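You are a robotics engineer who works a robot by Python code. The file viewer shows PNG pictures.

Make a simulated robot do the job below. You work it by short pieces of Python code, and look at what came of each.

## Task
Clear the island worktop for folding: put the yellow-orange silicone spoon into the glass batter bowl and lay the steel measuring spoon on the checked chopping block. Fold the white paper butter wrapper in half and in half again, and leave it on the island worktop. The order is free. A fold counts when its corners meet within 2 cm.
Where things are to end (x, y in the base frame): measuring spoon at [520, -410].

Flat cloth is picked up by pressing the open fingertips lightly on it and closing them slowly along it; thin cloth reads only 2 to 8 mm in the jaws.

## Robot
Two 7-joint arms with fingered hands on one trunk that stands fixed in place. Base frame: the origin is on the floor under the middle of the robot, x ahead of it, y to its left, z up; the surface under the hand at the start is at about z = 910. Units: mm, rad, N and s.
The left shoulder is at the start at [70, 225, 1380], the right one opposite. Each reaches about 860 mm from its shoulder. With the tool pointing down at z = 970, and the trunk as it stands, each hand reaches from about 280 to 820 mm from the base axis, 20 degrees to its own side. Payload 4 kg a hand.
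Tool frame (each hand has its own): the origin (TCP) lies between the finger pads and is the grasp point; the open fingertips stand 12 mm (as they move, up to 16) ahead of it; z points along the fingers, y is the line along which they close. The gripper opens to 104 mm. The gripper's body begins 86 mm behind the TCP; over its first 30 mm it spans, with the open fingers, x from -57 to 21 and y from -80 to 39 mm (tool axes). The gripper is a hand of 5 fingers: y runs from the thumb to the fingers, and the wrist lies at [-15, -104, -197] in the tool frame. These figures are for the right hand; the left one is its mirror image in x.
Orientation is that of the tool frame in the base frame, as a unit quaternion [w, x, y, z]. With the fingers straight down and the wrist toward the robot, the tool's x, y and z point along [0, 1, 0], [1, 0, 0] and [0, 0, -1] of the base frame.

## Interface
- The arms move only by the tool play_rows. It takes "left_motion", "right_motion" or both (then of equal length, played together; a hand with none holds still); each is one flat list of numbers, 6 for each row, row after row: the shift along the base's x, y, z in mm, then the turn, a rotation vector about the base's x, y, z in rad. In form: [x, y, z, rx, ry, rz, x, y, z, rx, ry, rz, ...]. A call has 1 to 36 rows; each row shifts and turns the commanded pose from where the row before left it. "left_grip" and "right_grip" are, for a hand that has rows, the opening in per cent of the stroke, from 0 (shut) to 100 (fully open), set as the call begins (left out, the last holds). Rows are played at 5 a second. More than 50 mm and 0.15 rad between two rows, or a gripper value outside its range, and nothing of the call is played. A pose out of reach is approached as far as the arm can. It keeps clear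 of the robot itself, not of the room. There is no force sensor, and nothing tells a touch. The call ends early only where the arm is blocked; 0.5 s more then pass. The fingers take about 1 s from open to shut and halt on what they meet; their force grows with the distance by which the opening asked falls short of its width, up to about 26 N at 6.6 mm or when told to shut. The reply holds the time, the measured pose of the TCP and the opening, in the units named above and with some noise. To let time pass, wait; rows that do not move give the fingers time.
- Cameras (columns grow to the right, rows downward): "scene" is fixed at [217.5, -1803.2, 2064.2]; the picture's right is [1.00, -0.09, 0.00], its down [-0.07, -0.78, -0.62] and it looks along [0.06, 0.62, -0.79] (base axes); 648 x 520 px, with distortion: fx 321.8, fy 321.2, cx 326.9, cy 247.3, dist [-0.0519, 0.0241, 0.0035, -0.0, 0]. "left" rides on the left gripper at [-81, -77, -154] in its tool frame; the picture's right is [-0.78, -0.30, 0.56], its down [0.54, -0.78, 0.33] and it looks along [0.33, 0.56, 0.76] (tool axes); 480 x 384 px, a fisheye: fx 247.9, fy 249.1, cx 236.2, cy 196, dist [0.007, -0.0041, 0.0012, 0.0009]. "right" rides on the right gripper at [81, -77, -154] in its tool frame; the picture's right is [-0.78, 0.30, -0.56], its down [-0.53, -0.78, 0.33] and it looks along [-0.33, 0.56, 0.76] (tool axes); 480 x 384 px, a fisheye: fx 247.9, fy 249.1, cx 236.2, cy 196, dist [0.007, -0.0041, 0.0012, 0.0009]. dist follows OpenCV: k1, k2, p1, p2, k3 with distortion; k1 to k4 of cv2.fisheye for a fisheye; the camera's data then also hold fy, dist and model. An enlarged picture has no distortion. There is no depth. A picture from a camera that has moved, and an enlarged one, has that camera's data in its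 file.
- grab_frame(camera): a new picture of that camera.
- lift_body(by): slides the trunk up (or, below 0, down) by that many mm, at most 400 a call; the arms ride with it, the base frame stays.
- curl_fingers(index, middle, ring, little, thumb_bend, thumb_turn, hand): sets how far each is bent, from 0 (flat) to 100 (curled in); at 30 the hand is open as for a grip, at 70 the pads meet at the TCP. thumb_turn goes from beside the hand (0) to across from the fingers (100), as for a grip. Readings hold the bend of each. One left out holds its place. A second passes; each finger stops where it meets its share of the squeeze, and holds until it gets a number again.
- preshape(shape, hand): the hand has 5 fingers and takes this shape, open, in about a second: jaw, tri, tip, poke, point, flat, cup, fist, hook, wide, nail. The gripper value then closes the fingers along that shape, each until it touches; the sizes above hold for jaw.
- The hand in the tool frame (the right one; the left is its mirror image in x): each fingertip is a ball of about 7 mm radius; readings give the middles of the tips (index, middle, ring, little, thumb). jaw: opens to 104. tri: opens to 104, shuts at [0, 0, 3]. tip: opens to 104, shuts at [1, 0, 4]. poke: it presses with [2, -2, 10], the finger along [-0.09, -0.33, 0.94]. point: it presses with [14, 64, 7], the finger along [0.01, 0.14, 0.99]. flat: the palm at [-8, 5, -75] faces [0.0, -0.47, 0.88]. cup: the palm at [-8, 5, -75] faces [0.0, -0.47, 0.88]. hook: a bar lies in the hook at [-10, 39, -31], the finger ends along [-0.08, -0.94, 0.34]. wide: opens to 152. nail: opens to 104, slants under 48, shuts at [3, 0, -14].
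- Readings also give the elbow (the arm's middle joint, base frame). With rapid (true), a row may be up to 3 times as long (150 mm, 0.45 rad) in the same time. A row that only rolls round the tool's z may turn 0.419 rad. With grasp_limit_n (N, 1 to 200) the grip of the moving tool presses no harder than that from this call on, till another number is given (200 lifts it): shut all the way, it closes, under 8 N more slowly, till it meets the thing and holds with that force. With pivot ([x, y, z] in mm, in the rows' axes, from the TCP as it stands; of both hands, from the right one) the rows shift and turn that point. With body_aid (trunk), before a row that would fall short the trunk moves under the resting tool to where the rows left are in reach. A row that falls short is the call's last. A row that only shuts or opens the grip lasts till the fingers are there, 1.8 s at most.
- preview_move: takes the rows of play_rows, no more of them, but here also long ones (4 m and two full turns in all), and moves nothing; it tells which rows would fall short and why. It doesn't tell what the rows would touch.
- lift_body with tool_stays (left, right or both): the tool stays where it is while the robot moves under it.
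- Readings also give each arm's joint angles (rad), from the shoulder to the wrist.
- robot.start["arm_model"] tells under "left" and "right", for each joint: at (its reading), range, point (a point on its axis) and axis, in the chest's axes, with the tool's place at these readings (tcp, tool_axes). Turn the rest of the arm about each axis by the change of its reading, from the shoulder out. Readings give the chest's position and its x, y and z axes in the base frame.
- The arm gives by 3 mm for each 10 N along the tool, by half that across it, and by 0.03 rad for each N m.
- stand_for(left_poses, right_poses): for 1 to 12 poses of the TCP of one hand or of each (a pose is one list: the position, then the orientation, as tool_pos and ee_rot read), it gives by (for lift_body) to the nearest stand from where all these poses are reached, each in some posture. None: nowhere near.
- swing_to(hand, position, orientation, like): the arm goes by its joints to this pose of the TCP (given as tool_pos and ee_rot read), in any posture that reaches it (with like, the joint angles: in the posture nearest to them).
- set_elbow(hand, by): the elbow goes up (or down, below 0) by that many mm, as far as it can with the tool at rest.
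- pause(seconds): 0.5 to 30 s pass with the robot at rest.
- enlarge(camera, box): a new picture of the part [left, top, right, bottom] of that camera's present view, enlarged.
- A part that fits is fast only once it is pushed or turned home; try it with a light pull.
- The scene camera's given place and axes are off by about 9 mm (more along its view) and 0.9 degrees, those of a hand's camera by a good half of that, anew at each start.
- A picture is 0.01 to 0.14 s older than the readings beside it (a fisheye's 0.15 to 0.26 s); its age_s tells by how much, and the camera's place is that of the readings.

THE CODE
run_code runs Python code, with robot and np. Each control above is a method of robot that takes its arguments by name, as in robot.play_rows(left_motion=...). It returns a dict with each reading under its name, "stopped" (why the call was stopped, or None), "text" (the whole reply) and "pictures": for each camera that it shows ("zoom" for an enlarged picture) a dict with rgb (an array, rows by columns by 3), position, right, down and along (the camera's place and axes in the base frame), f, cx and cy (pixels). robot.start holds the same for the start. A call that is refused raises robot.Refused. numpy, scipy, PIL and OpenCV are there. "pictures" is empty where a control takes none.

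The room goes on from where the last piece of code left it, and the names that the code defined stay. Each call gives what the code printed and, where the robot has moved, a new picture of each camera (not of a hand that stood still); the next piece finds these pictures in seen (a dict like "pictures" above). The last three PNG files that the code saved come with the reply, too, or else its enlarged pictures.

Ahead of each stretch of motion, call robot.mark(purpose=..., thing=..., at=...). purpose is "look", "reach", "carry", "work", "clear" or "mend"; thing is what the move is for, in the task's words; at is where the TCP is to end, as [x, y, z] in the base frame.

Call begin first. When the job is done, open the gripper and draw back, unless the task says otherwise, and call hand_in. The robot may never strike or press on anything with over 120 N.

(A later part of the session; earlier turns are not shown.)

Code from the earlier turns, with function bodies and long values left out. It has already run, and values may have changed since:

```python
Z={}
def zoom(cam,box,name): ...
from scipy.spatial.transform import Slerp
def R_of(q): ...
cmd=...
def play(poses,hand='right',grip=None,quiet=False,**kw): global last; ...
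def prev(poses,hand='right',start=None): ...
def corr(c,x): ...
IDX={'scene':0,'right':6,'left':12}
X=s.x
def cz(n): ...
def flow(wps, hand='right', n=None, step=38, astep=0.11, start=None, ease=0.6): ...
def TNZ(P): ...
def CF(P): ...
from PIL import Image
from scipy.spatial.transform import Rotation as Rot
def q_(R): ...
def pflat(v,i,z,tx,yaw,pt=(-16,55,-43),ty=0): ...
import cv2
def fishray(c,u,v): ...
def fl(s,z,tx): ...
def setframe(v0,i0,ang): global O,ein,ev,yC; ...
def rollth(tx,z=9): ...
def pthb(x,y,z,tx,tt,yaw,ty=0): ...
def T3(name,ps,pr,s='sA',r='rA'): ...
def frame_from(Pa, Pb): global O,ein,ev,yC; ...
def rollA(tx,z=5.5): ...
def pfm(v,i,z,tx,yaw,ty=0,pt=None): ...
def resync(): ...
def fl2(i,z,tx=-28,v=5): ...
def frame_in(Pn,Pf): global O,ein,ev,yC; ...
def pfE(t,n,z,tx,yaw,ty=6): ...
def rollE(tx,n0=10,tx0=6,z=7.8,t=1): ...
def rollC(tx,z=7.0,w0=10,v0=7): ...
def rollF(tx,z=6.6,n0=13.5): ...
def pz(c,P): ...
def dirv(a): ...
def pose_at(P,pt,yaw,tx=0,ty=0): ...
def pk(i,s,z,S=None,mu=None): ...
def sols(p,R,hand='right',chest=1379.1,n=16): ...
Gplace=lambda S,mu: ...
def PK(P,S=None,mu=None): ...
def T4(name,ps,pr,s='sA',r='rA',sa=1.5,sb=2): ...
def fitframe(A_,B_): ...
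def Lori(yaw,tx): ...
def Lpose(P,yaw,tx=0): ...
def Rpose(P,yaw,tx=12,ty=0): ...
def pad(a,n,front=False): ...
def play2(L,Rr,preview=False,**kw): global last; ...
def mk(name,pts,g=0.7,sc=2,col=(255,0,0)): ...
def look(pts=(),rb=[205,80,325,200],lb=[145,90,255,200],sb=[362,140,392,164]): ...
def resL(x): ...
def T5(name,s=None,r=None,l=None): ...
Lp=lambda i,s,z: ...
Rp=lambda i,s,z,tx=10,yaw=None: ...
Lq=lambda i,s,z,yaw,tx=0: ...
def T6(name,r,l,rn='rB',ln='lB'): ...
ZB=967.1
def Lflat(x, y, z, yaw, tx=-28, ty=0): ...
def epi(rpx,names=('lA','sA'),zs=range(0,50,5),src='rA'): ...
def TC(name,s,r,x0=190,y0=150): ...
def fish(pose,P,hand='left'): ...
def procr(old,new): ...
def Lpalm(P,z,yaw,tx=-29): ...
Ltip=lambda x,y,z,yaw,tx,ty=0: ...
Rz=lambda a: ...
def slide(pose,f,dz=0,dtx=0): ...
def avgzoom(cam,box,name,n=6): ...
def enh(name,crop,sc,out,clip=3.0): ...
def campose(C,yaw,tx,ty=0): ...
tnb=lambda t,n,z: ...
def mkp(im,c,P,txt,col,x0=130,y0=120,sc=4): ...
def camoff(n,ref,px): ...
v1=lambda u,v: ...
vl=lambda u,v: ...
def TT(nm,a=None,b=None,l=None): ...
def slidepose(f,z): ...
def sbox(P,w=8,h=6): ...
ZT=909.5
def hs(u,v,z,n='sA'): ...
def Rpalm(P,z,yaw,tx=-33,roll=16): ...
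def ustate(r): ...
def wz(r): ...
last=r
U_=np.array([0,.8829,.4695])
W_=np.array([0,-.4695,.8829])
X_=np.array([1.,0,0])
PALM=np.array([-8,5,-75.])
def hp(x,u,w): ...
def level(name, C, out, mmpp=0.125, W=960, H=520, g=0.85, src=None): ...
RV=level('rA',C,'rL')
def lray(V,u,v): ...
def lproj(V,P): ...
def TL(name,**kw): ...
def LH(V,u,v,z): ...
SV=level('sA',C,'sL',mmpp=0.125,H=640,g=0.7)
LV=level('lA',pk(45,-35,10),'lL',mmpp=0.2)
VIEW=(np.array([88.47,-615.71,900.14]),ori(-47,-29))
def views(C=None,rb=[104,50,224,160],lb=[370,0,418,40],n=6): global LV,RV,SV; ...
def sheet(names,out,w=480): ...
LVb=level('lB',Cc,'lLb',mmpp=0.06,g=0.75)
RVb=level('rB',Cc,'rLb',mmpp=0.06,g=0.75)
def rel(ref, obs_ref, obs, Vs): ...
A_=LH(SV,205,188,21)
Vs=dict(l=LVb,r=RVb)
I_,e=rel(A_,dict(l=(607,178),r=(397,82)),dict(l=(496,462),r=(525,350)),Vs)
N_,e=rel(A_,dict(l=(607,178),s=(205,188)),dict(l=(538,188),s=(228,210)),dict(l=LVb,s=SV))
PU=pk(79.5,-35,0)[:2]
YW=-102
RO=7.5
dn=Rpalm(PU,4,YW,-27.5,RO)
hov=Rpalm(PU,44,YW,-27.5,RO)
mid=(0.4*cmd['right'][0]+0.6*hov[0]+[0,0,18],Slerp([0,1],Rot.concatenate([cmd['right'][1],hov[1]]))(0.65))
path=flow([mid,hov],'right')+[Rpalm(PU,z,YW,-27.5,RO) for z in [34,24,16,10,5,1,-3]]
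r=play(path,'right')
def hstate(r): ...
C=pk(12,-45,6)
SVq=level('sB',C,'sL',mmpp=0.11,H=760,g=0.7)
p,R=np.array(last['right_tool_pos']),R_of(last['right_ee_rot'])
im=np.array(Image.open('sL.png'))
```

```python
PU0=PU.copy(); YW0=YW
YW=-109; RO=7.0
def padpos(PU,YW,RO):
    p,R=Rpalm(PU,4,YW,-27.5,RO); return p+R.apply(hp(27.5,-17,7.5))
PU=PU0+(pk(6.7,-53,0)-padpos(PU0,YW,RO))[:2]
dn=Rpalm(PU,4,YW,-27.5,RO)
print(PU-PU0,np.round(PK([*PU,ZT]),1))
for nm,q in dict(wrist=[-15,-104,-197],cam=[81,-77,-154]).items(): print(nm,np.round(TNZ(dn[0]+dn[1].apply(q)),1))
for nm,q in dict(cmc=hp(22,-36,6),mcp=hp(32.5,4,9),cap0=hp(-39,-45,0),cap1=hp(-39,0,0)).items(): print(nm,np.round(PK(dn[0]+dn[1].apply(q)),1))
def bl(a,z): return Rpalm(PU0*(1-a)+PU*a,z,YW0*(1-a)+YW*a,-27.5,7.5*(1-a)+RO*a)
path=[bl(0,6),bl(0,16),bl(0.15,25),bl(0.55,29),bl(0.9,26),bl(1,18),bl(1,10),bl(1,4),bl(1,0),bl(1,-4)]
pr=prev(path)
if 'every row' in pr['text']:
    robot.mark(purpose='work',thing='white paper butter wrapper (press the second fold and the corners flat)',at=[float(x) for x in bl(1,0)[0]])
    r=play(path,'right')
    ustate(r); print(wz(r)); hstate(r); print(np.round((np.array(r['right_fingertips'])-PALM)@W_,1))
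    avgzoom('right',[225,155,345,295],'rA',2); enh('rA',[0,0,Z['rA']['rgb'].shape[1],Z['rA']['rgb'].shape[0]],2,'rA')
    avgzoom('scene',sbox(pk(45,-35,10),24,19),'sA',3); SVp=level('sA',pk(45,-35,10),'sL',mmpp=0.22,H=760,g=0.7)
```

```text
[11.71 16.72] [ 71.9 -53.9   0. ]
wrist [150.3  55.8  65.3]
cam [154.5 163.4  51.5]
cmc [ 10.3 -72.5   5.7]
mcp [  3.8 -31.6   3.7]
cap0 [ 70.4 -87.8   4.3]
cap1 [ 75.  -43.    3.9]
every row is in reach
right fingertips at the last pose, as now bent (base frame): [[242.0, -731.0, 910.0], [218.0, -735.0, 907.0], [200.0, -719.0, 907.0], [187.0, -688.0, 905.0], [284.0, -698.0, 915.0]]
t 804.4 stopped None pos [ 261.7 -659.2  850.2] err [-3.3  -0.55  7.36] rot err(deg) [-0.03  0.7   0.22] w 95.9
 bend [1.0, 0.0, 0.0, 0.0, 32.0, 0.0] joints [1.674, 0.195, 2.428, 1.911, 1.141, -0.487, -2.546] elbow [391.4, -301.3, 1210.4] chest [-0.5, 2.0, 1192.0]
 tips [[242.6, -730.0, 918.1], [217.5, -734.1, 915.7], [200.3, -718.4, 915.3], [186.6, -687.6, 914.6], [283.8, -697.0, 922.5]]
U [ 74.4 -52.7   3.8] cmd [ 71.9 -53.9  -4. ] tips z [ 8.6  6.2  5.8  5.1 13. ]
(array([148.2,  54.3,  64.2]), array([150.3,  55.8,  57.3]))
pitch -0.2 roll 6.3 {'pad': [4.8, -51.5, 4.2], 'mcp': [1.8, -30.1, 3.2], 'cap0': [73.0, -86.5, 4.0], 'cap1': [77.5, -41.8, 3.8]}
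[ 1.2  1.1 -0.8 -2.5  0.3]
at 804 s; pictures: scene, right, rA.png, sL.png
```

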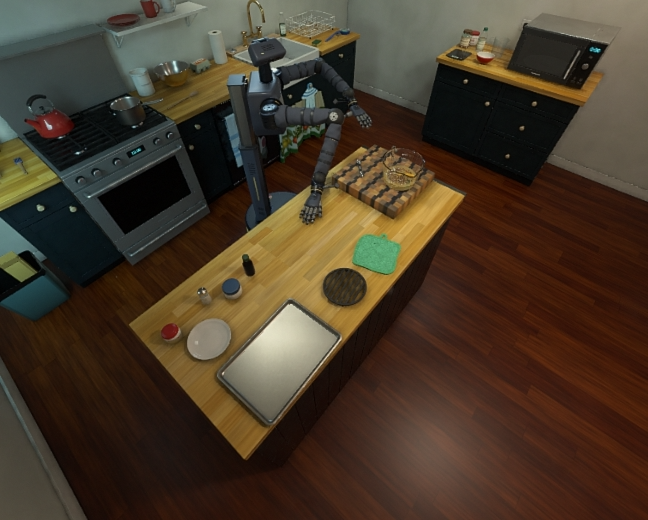

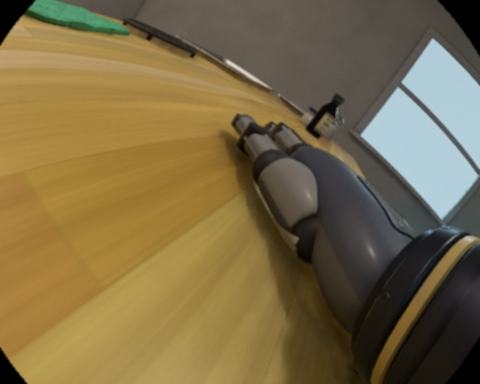

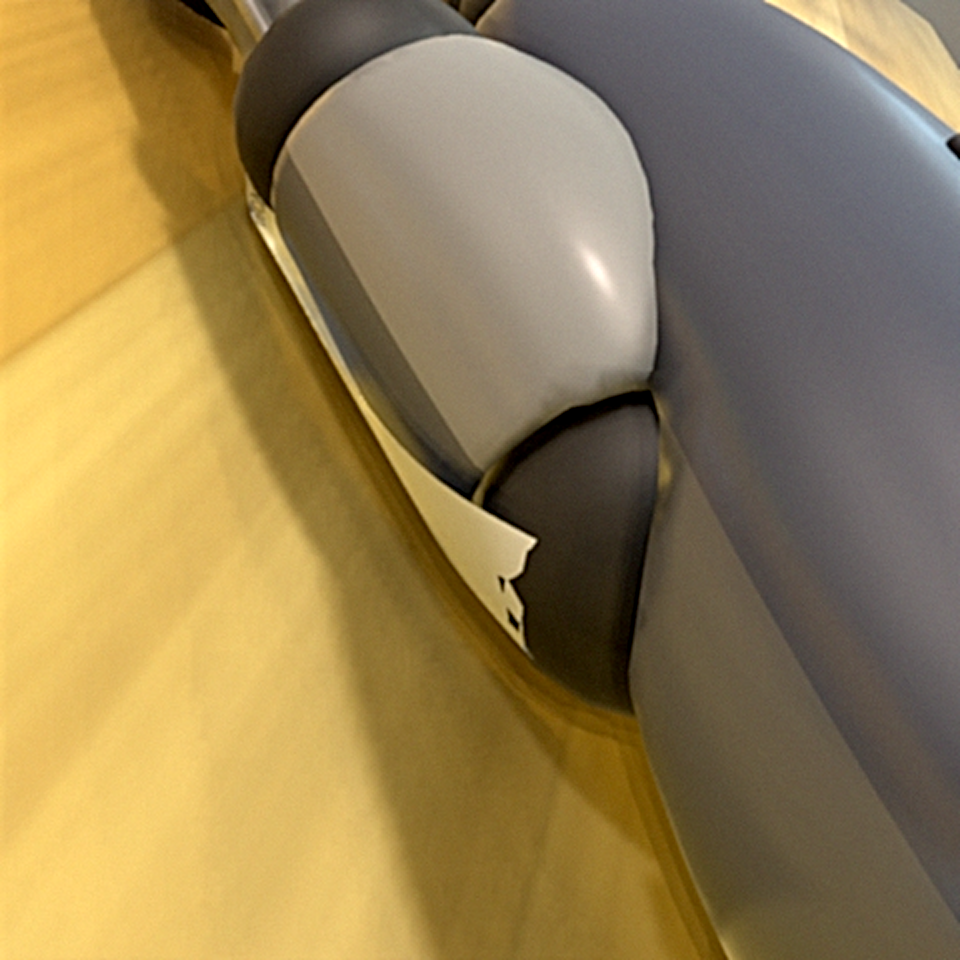

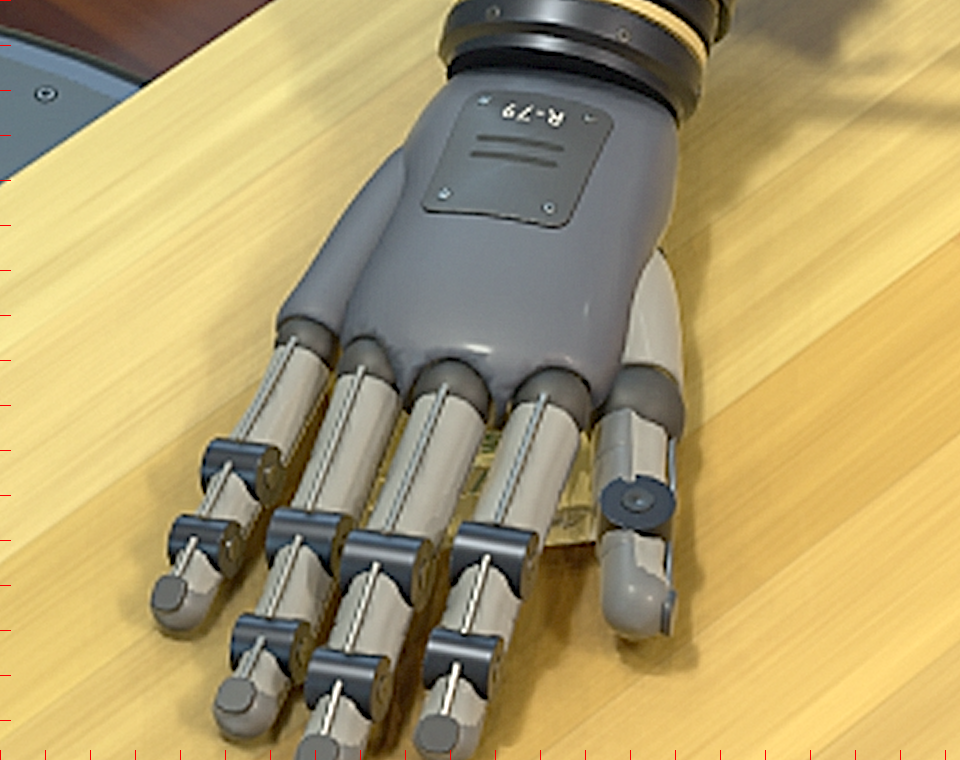

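```python
r=play([bl(1,-7),bl(1,-9)],'right'); ustate(r); print(wz(r)); hstate(r)
r=robot.pause(seconds=25); ustate(r); hstate(r)
robot.mark(purpose='clear',thing='white paper butter wrapper',at=[float(x) for x in VIEW[0]])
up=[bl(1,z) for z in [0,6,14,26,42]]
mid=(0.65*up[-1][0]+0.35*VIEW[0]+[0,0,25],Slerp([0,1],Rot.concatenate([up[-1][1],VIEW[1]]))(0.3))
path=up+flow([mid,VIEW],'right',start=up[-1],ease=0.4)
r=play(path,'right')
views()
```

```text
t 805.3 stopped None pos [ 261.8 -658.5  848.7] err [-3.2   0.15 10.86] rot err(deg) [0.5  0.38 0.3 ] w 95.9
 bend [0.0, 0.0, 0.0, 0.0, 32.0, 0.0] joints [1.674, 0.199, 2.428, 1.909, 1.136, -0.478, -2.548] elbow [392.0, -301.2, 1211.5] chest [0.2, 3.1, 1190.8]
 tips [[242.5, -730.0, 915.9], [217.8, -733.6, 914.6], [197.7, -717.5, 914.5], [186.3, -686.5, 913.3], [283.6, -696.9, 920.8]]
U [ 74.7 -52.7   2.6] cmd [ 71.9 -53.9  -9. ] tips z [ 6.4  5.1  5.   3.8 11.3]
(array([147.3,  54. ,  64.5]), array([150.3,  55.8,  52.3]))
pitch -0.9 roll 6.5 {'pad': [5.1, -51.6, 3.3], 'mcp': [2.1, -30.2, 2.0], 'cap0': [73.4, -86.5, 3.2], 'cap1': [77.8, -41.7, 2.5]}
U [ 73.6 -52.7   5.4] cmd [ 71.9 -53.9  -9. ] tips z [ 9.8  7.9  5.8  4.  13.4]
pitch 0.0 roll 5.3 {'pad': [4.0, -51.4, 4.6], 'mcp': [1.0, -30.0, 3.6], 'cap0': [72.1, -86.5, 5.5], 'cap1': [76.7, -41.8, 5.5]}
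t 834.2 stopped None pos [  86.6 -618.6  899.1] err [-1.87 -2.89 -1.04] rot err(deg) [-0.13 -0.34 -0.02] w 0.0
 bend [0.0, 0.0, 0.0, 0.0, 32.0, 0.0] joints [1.642, 1.101, 2.164, 2.154, -0.579, -2.012, -2.569] elbow [204.2, -527.9, 1189.8] chest [1.1, 0.2, 1190.7]
 tips [[144.4, -663.2, 968.2], [134.1, -686.4, 968.3], [112.6, -695.3, 968.3], [79.4, -691.4, 967.9], [134.6, -610.4, 968.2]]
at 834 s; pictures: scene, right, sL.png, rL.png, lL.png
```

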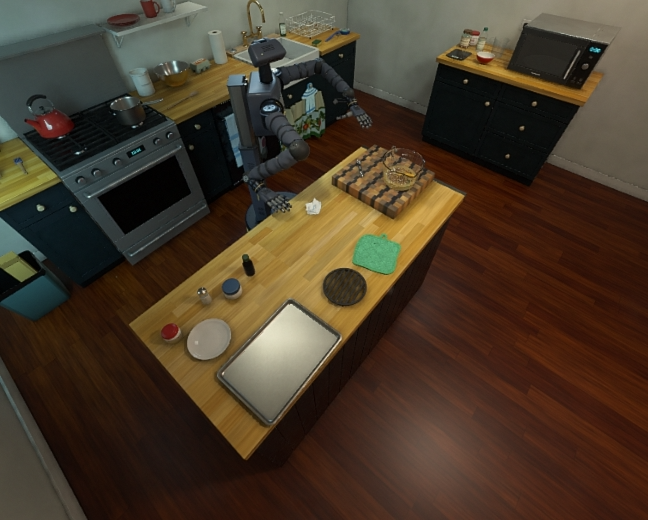

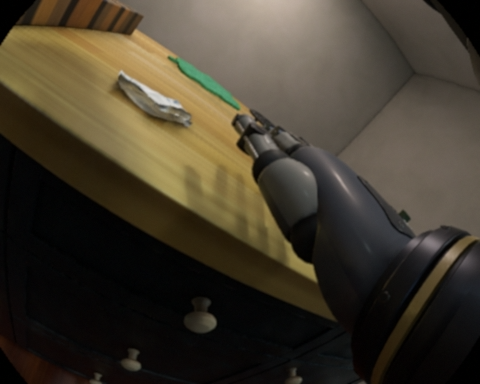

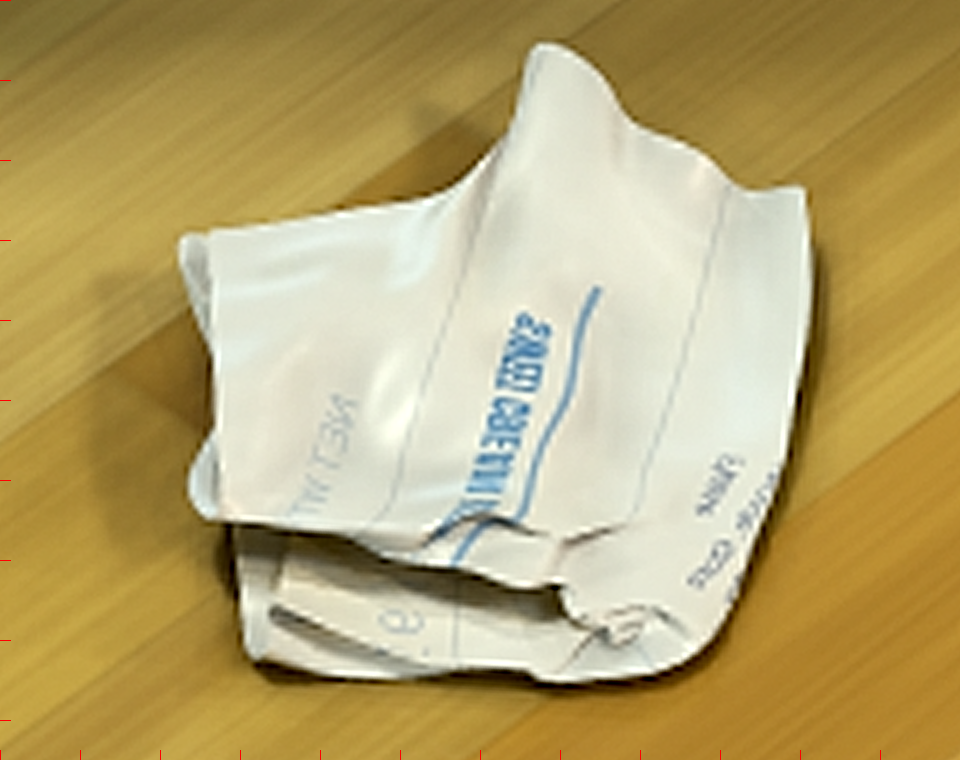

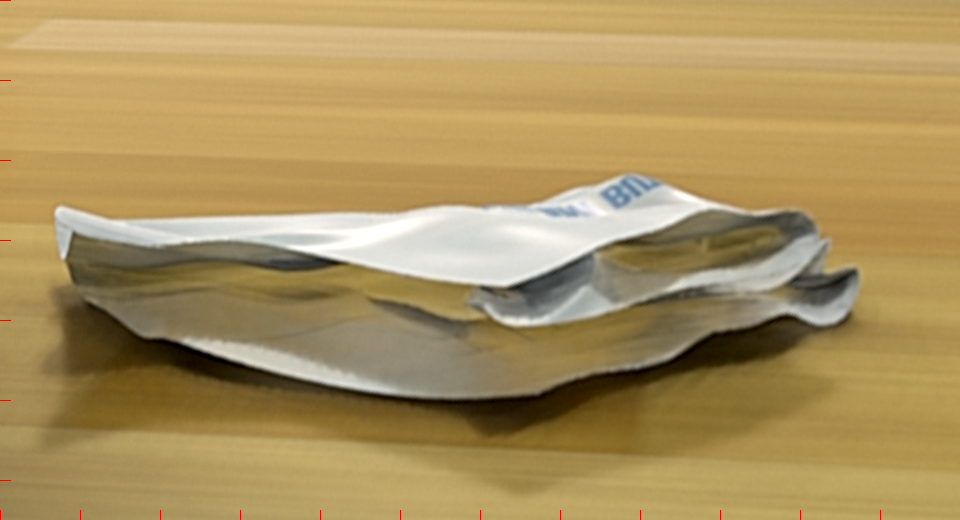

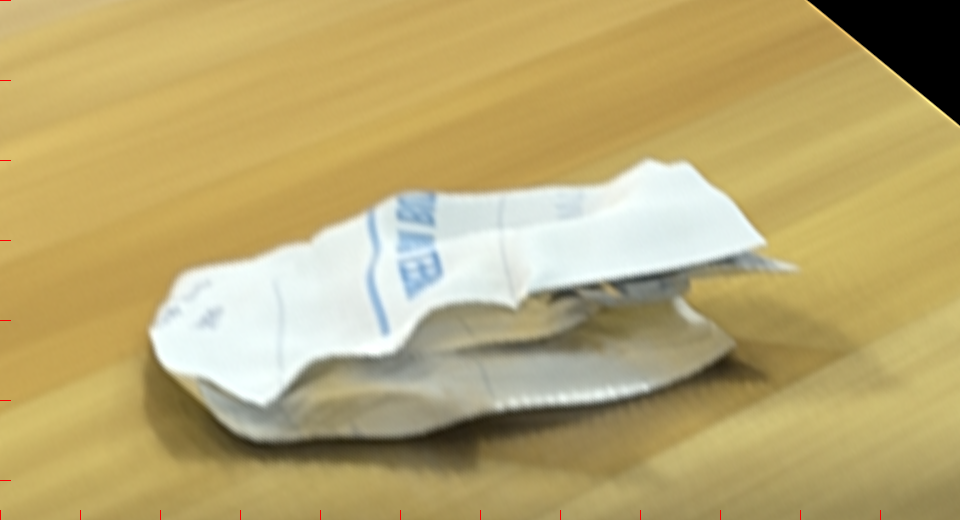

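```python
Cc=pk(76,-44,9)
u,v=fish(cmd['right'],Cc,'right'); avgzoom('right',[int(u-28),int(v-30),int(u+32),int(v+30)],'rB',8); RVb=level('rB',Cc,'rLb',mmpp=0.05,g=0.7)
avgzoom('left',[386,0,414,26],'lB',14); LVb=level('lB',Cc,'lLb',mmpp=0.05,g=0.7)
A_=LH(SV,182,240,13.5)
Vs=dict(l=LV,r=RV,s=SV)
ref=dict(l=(797,267),r=(470,297),s=(182,240))
I_,e=rel(A_,ref,dict(l=(736,343),r=(540,395)),Vs); print('I',PK(I_),e)
N_,e=rel(A_,ref,dict(l=(766,243),r=(508,287),s=(211,232)),Vs); print('N',PK(N_),e)
print('A',PK(A_),'N-I',N_-I_,np.linalg.norm(N_-I_),'A-I',np.linalg.norm(A_-I_))
```

```text
I [ 80.29 -36.71  -0.4 ] [1.2, 1.2]
N [ 83.18 -45.23  15.46] [0.6, 3.1, 2.8]
A [ 86.15 -48.65  13.5 ] N-I [-0.89  8.96 15.86] 18.236261459903123 A-I 19.238976738671308
at 834 s; pictures: rLb.png, lLb.png
```

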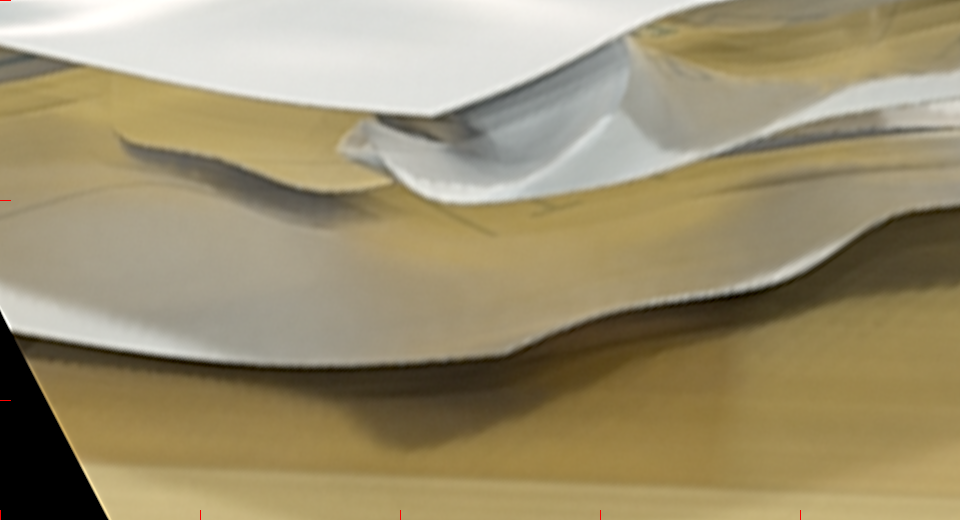

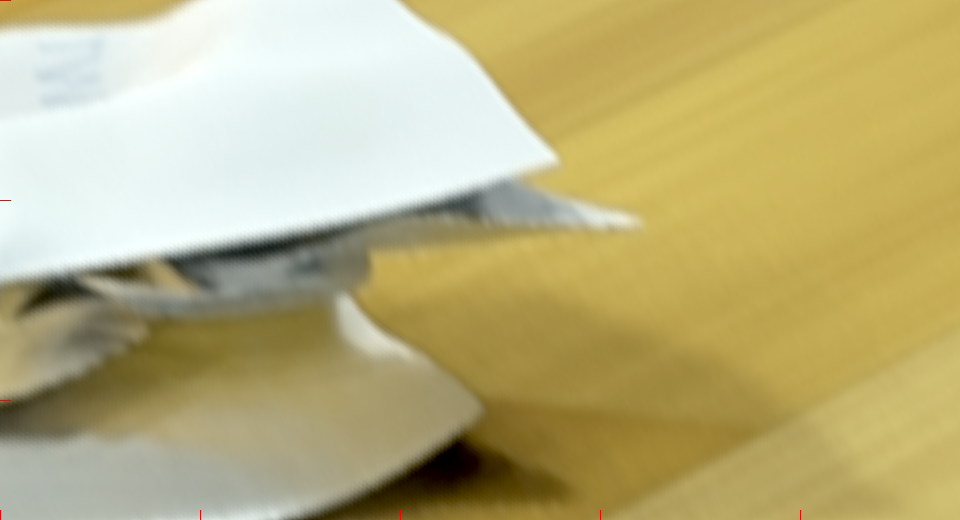

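```python
N_=LH(SV,211,232,15); Vs=dict(l=LVb,r=RVb); ref=dict(l=(558,160),r=(435,116))
Q=dict(N=N_)
for nm,o in dict(I=dict(l=(484,408),r=(508,355)),A=dict(l=(640,223),r=(430,200)),B=dict(l=(370,265),r=(340,150))).items():
    Q[nm],e=rel(N_,ref,o,Vs); print(nm,np.round(PK(Q[nm]),1),e)
ks=list(Q); print({a+b:round(float(np.linalg.norm(Q[a]-Q[b])),1) for i,a in enumerate(ks) for b in ks[i+1:]})
zoom('scene',[325,130,445,226],'fin_blk')
c=cz('sA')
zb=corr(Z['fin_blk'],X[IDX['scene']:IDX['scene']+6])
im=Z['fin_blk']['rgb'].copy(); a=pz(zb,np.array([520,-410,ZB+3])); cv2.circle(im,(int(a[0]),int(a[1])),5,(255,0,0),1); Image.fromarray(im).resize((972,780)).save('fin_blk.png')
s0=robot.start['pictures']['scene']['rgb']; s1=robot.grab_frame(camera='scene')['pictures']['scene']['rgb']
Image.fromarray(np.hstack([s0[120:470,120:480],s1[120:470,120:480]])).resize((1440,700),Image.BICUBIC).save('fin_cmp.png')
```

```text
I [ 79.4 -43.7   0.8] [0.1, 0.1]
A [ 86.4 -51.5  12.3] [0.0, 0.0]
B [ 73.  -50.   10.3] [0.2, 0.2]
{'NI': 15.6, 'NA': 5.2, 'NB': 10.6, 'IA': 15.5, 'IB': 13.0, 'AB': 13.6}
fin_blk (520, 648, 3) 1702.2 11.7 632.5
at 834 s; pictures: fin_blk.png, fin_cmp.png
```

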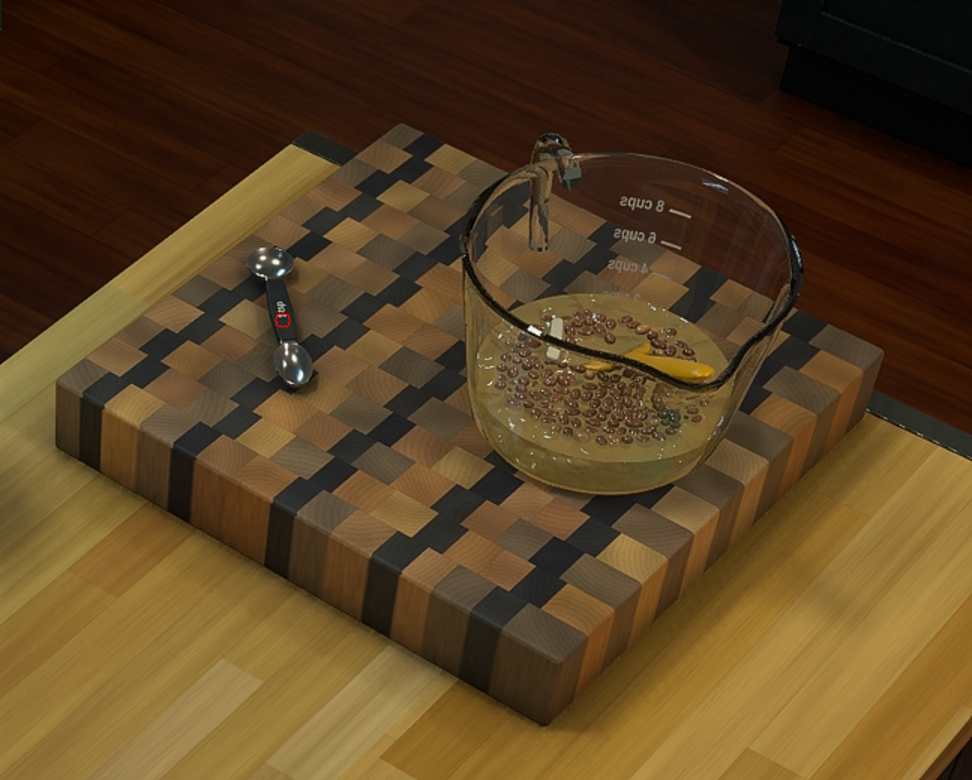

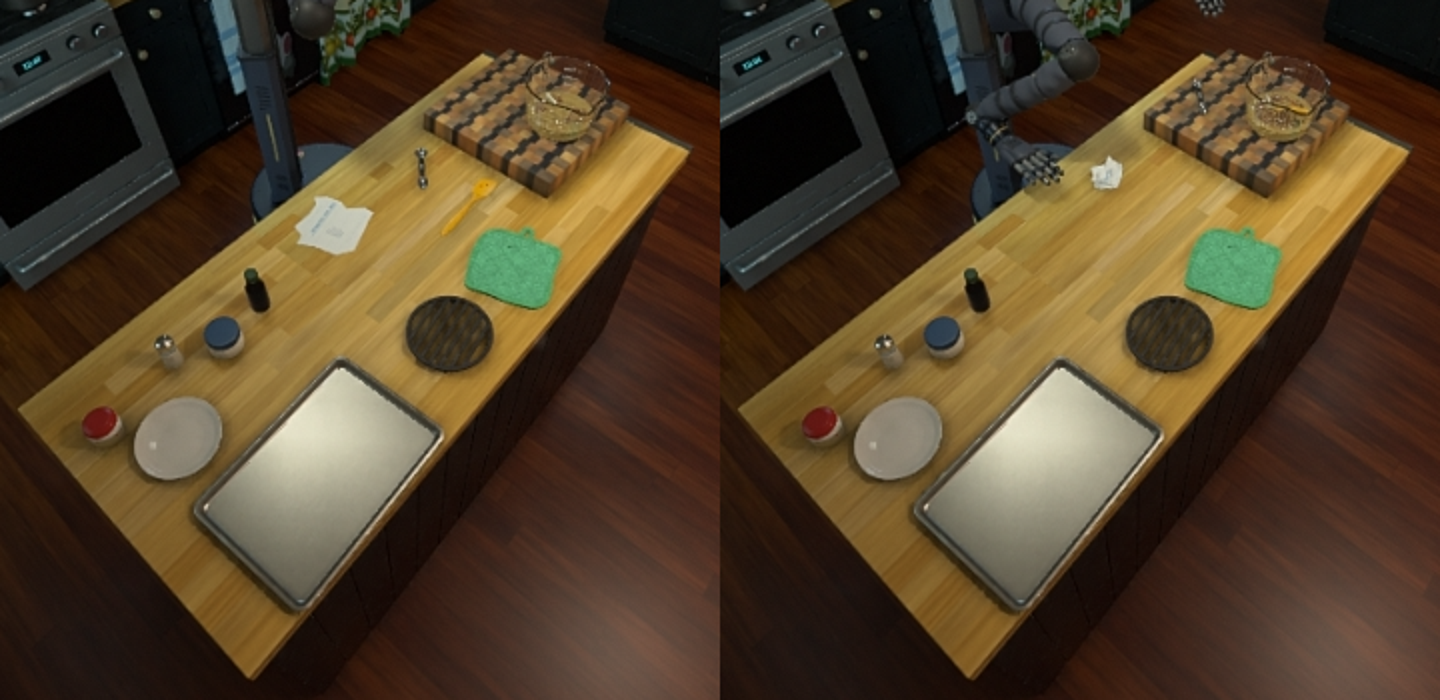

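```python
robot.mark(purpose='clear',thing='white paper butter wrapper',at=[87.,-618.,1099.])
r=robot.lift_body(by=200); print(r['stopped'],r['right_tool_pos'],r['left_tool_pos'])
r=robot.preshape(shape='jaw',hand='right'); print(r['stopped'],r['right_gripper_width'],r['left_gripper_width'],r['right_bend'])
C=pk(45,-35,10)
avgzoom('scene',sbox(C,16,12),'sA',6); SV=level('sA',C,'sL',H=760)
pose=(np.array(r['right_tool_pos']),R_of(r['right_ee_rot'])); u,v=fish(pose,C,'right'); print(u,v)
avgzoom('right',[int(u-40),int(v-40),int(u+40),int(v+40)],'rA',4); RV=level('rA',C,'rL',H=700)
```

```text
None [87.2, -619.4, 1098.2] [565.1, -35.2, 1179.3]
None 100.0 159.3 [28.0, 28.0, 25.0, 26.0, 32.0, 91.0]
95.0 219.0
at 838 s; pictures: scene, right, left, sL.png, rL.png
```

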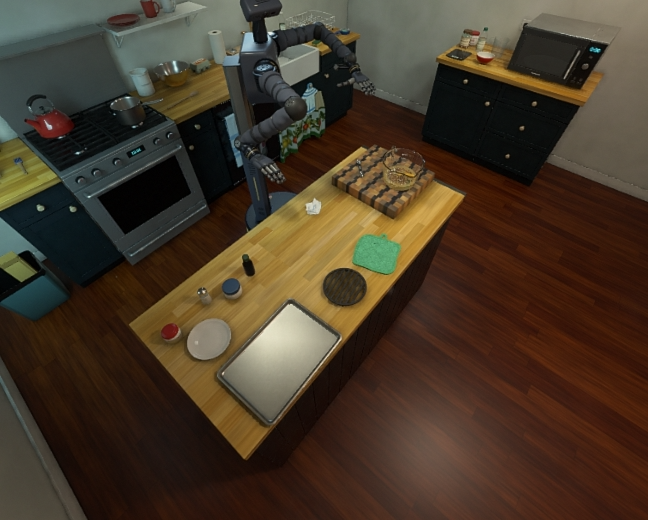

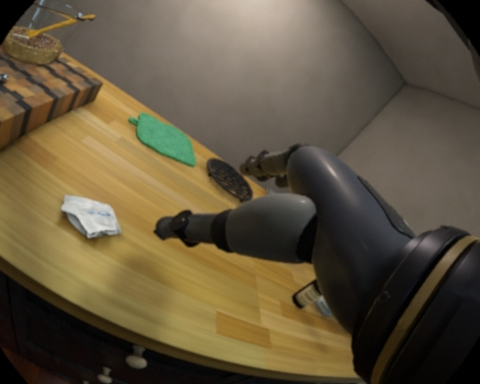

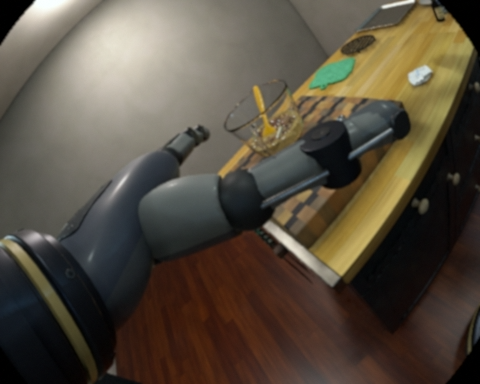

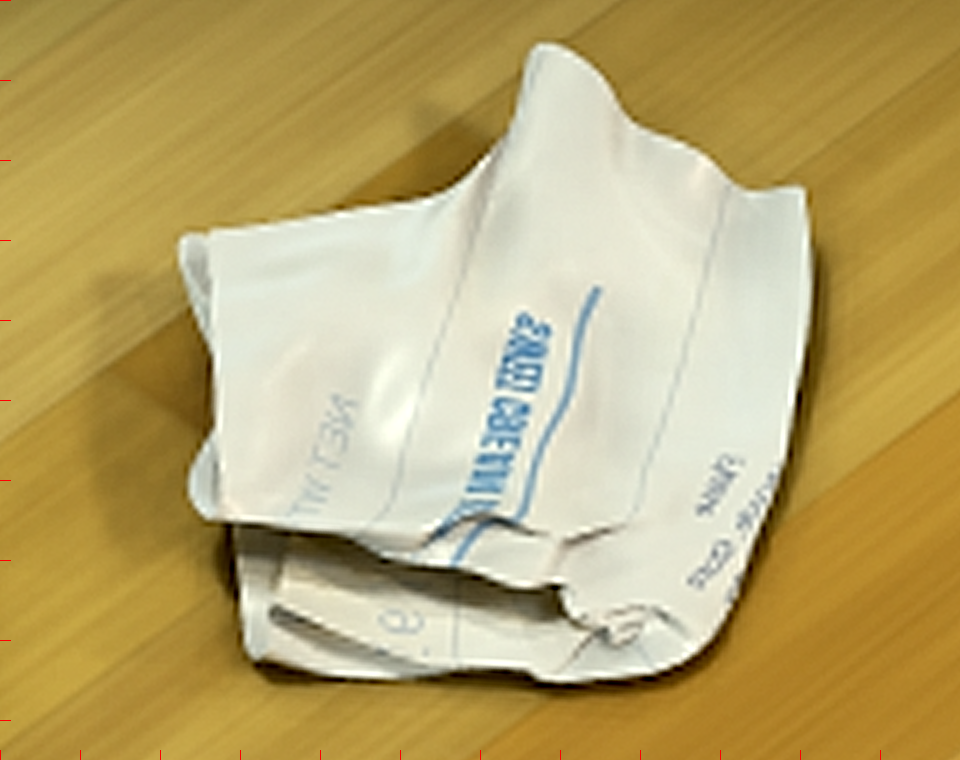

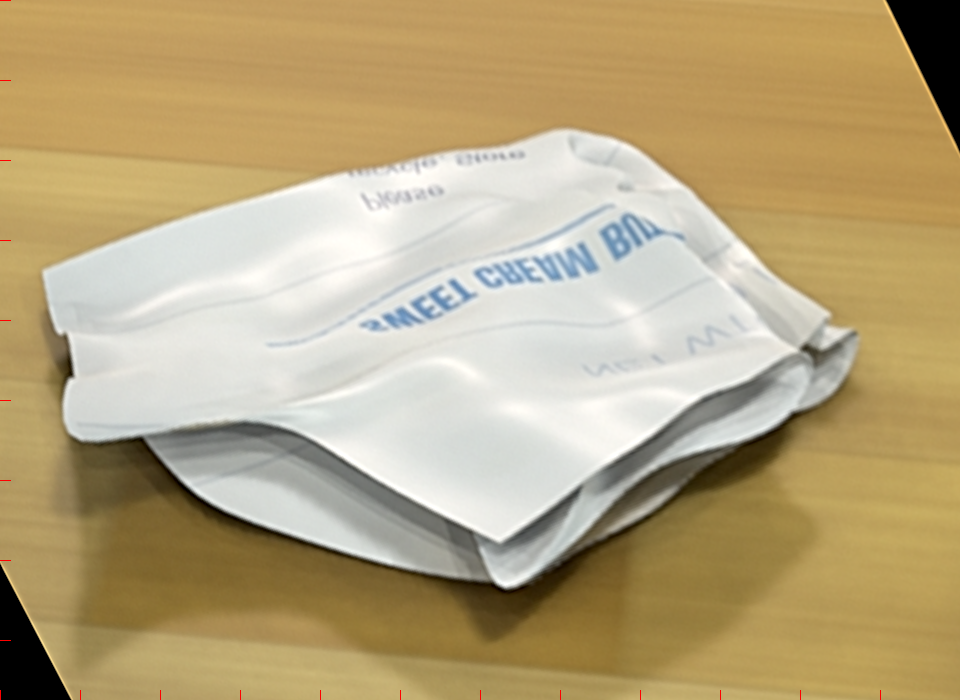

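Request:
hand_in()

```text
Handed in.
```

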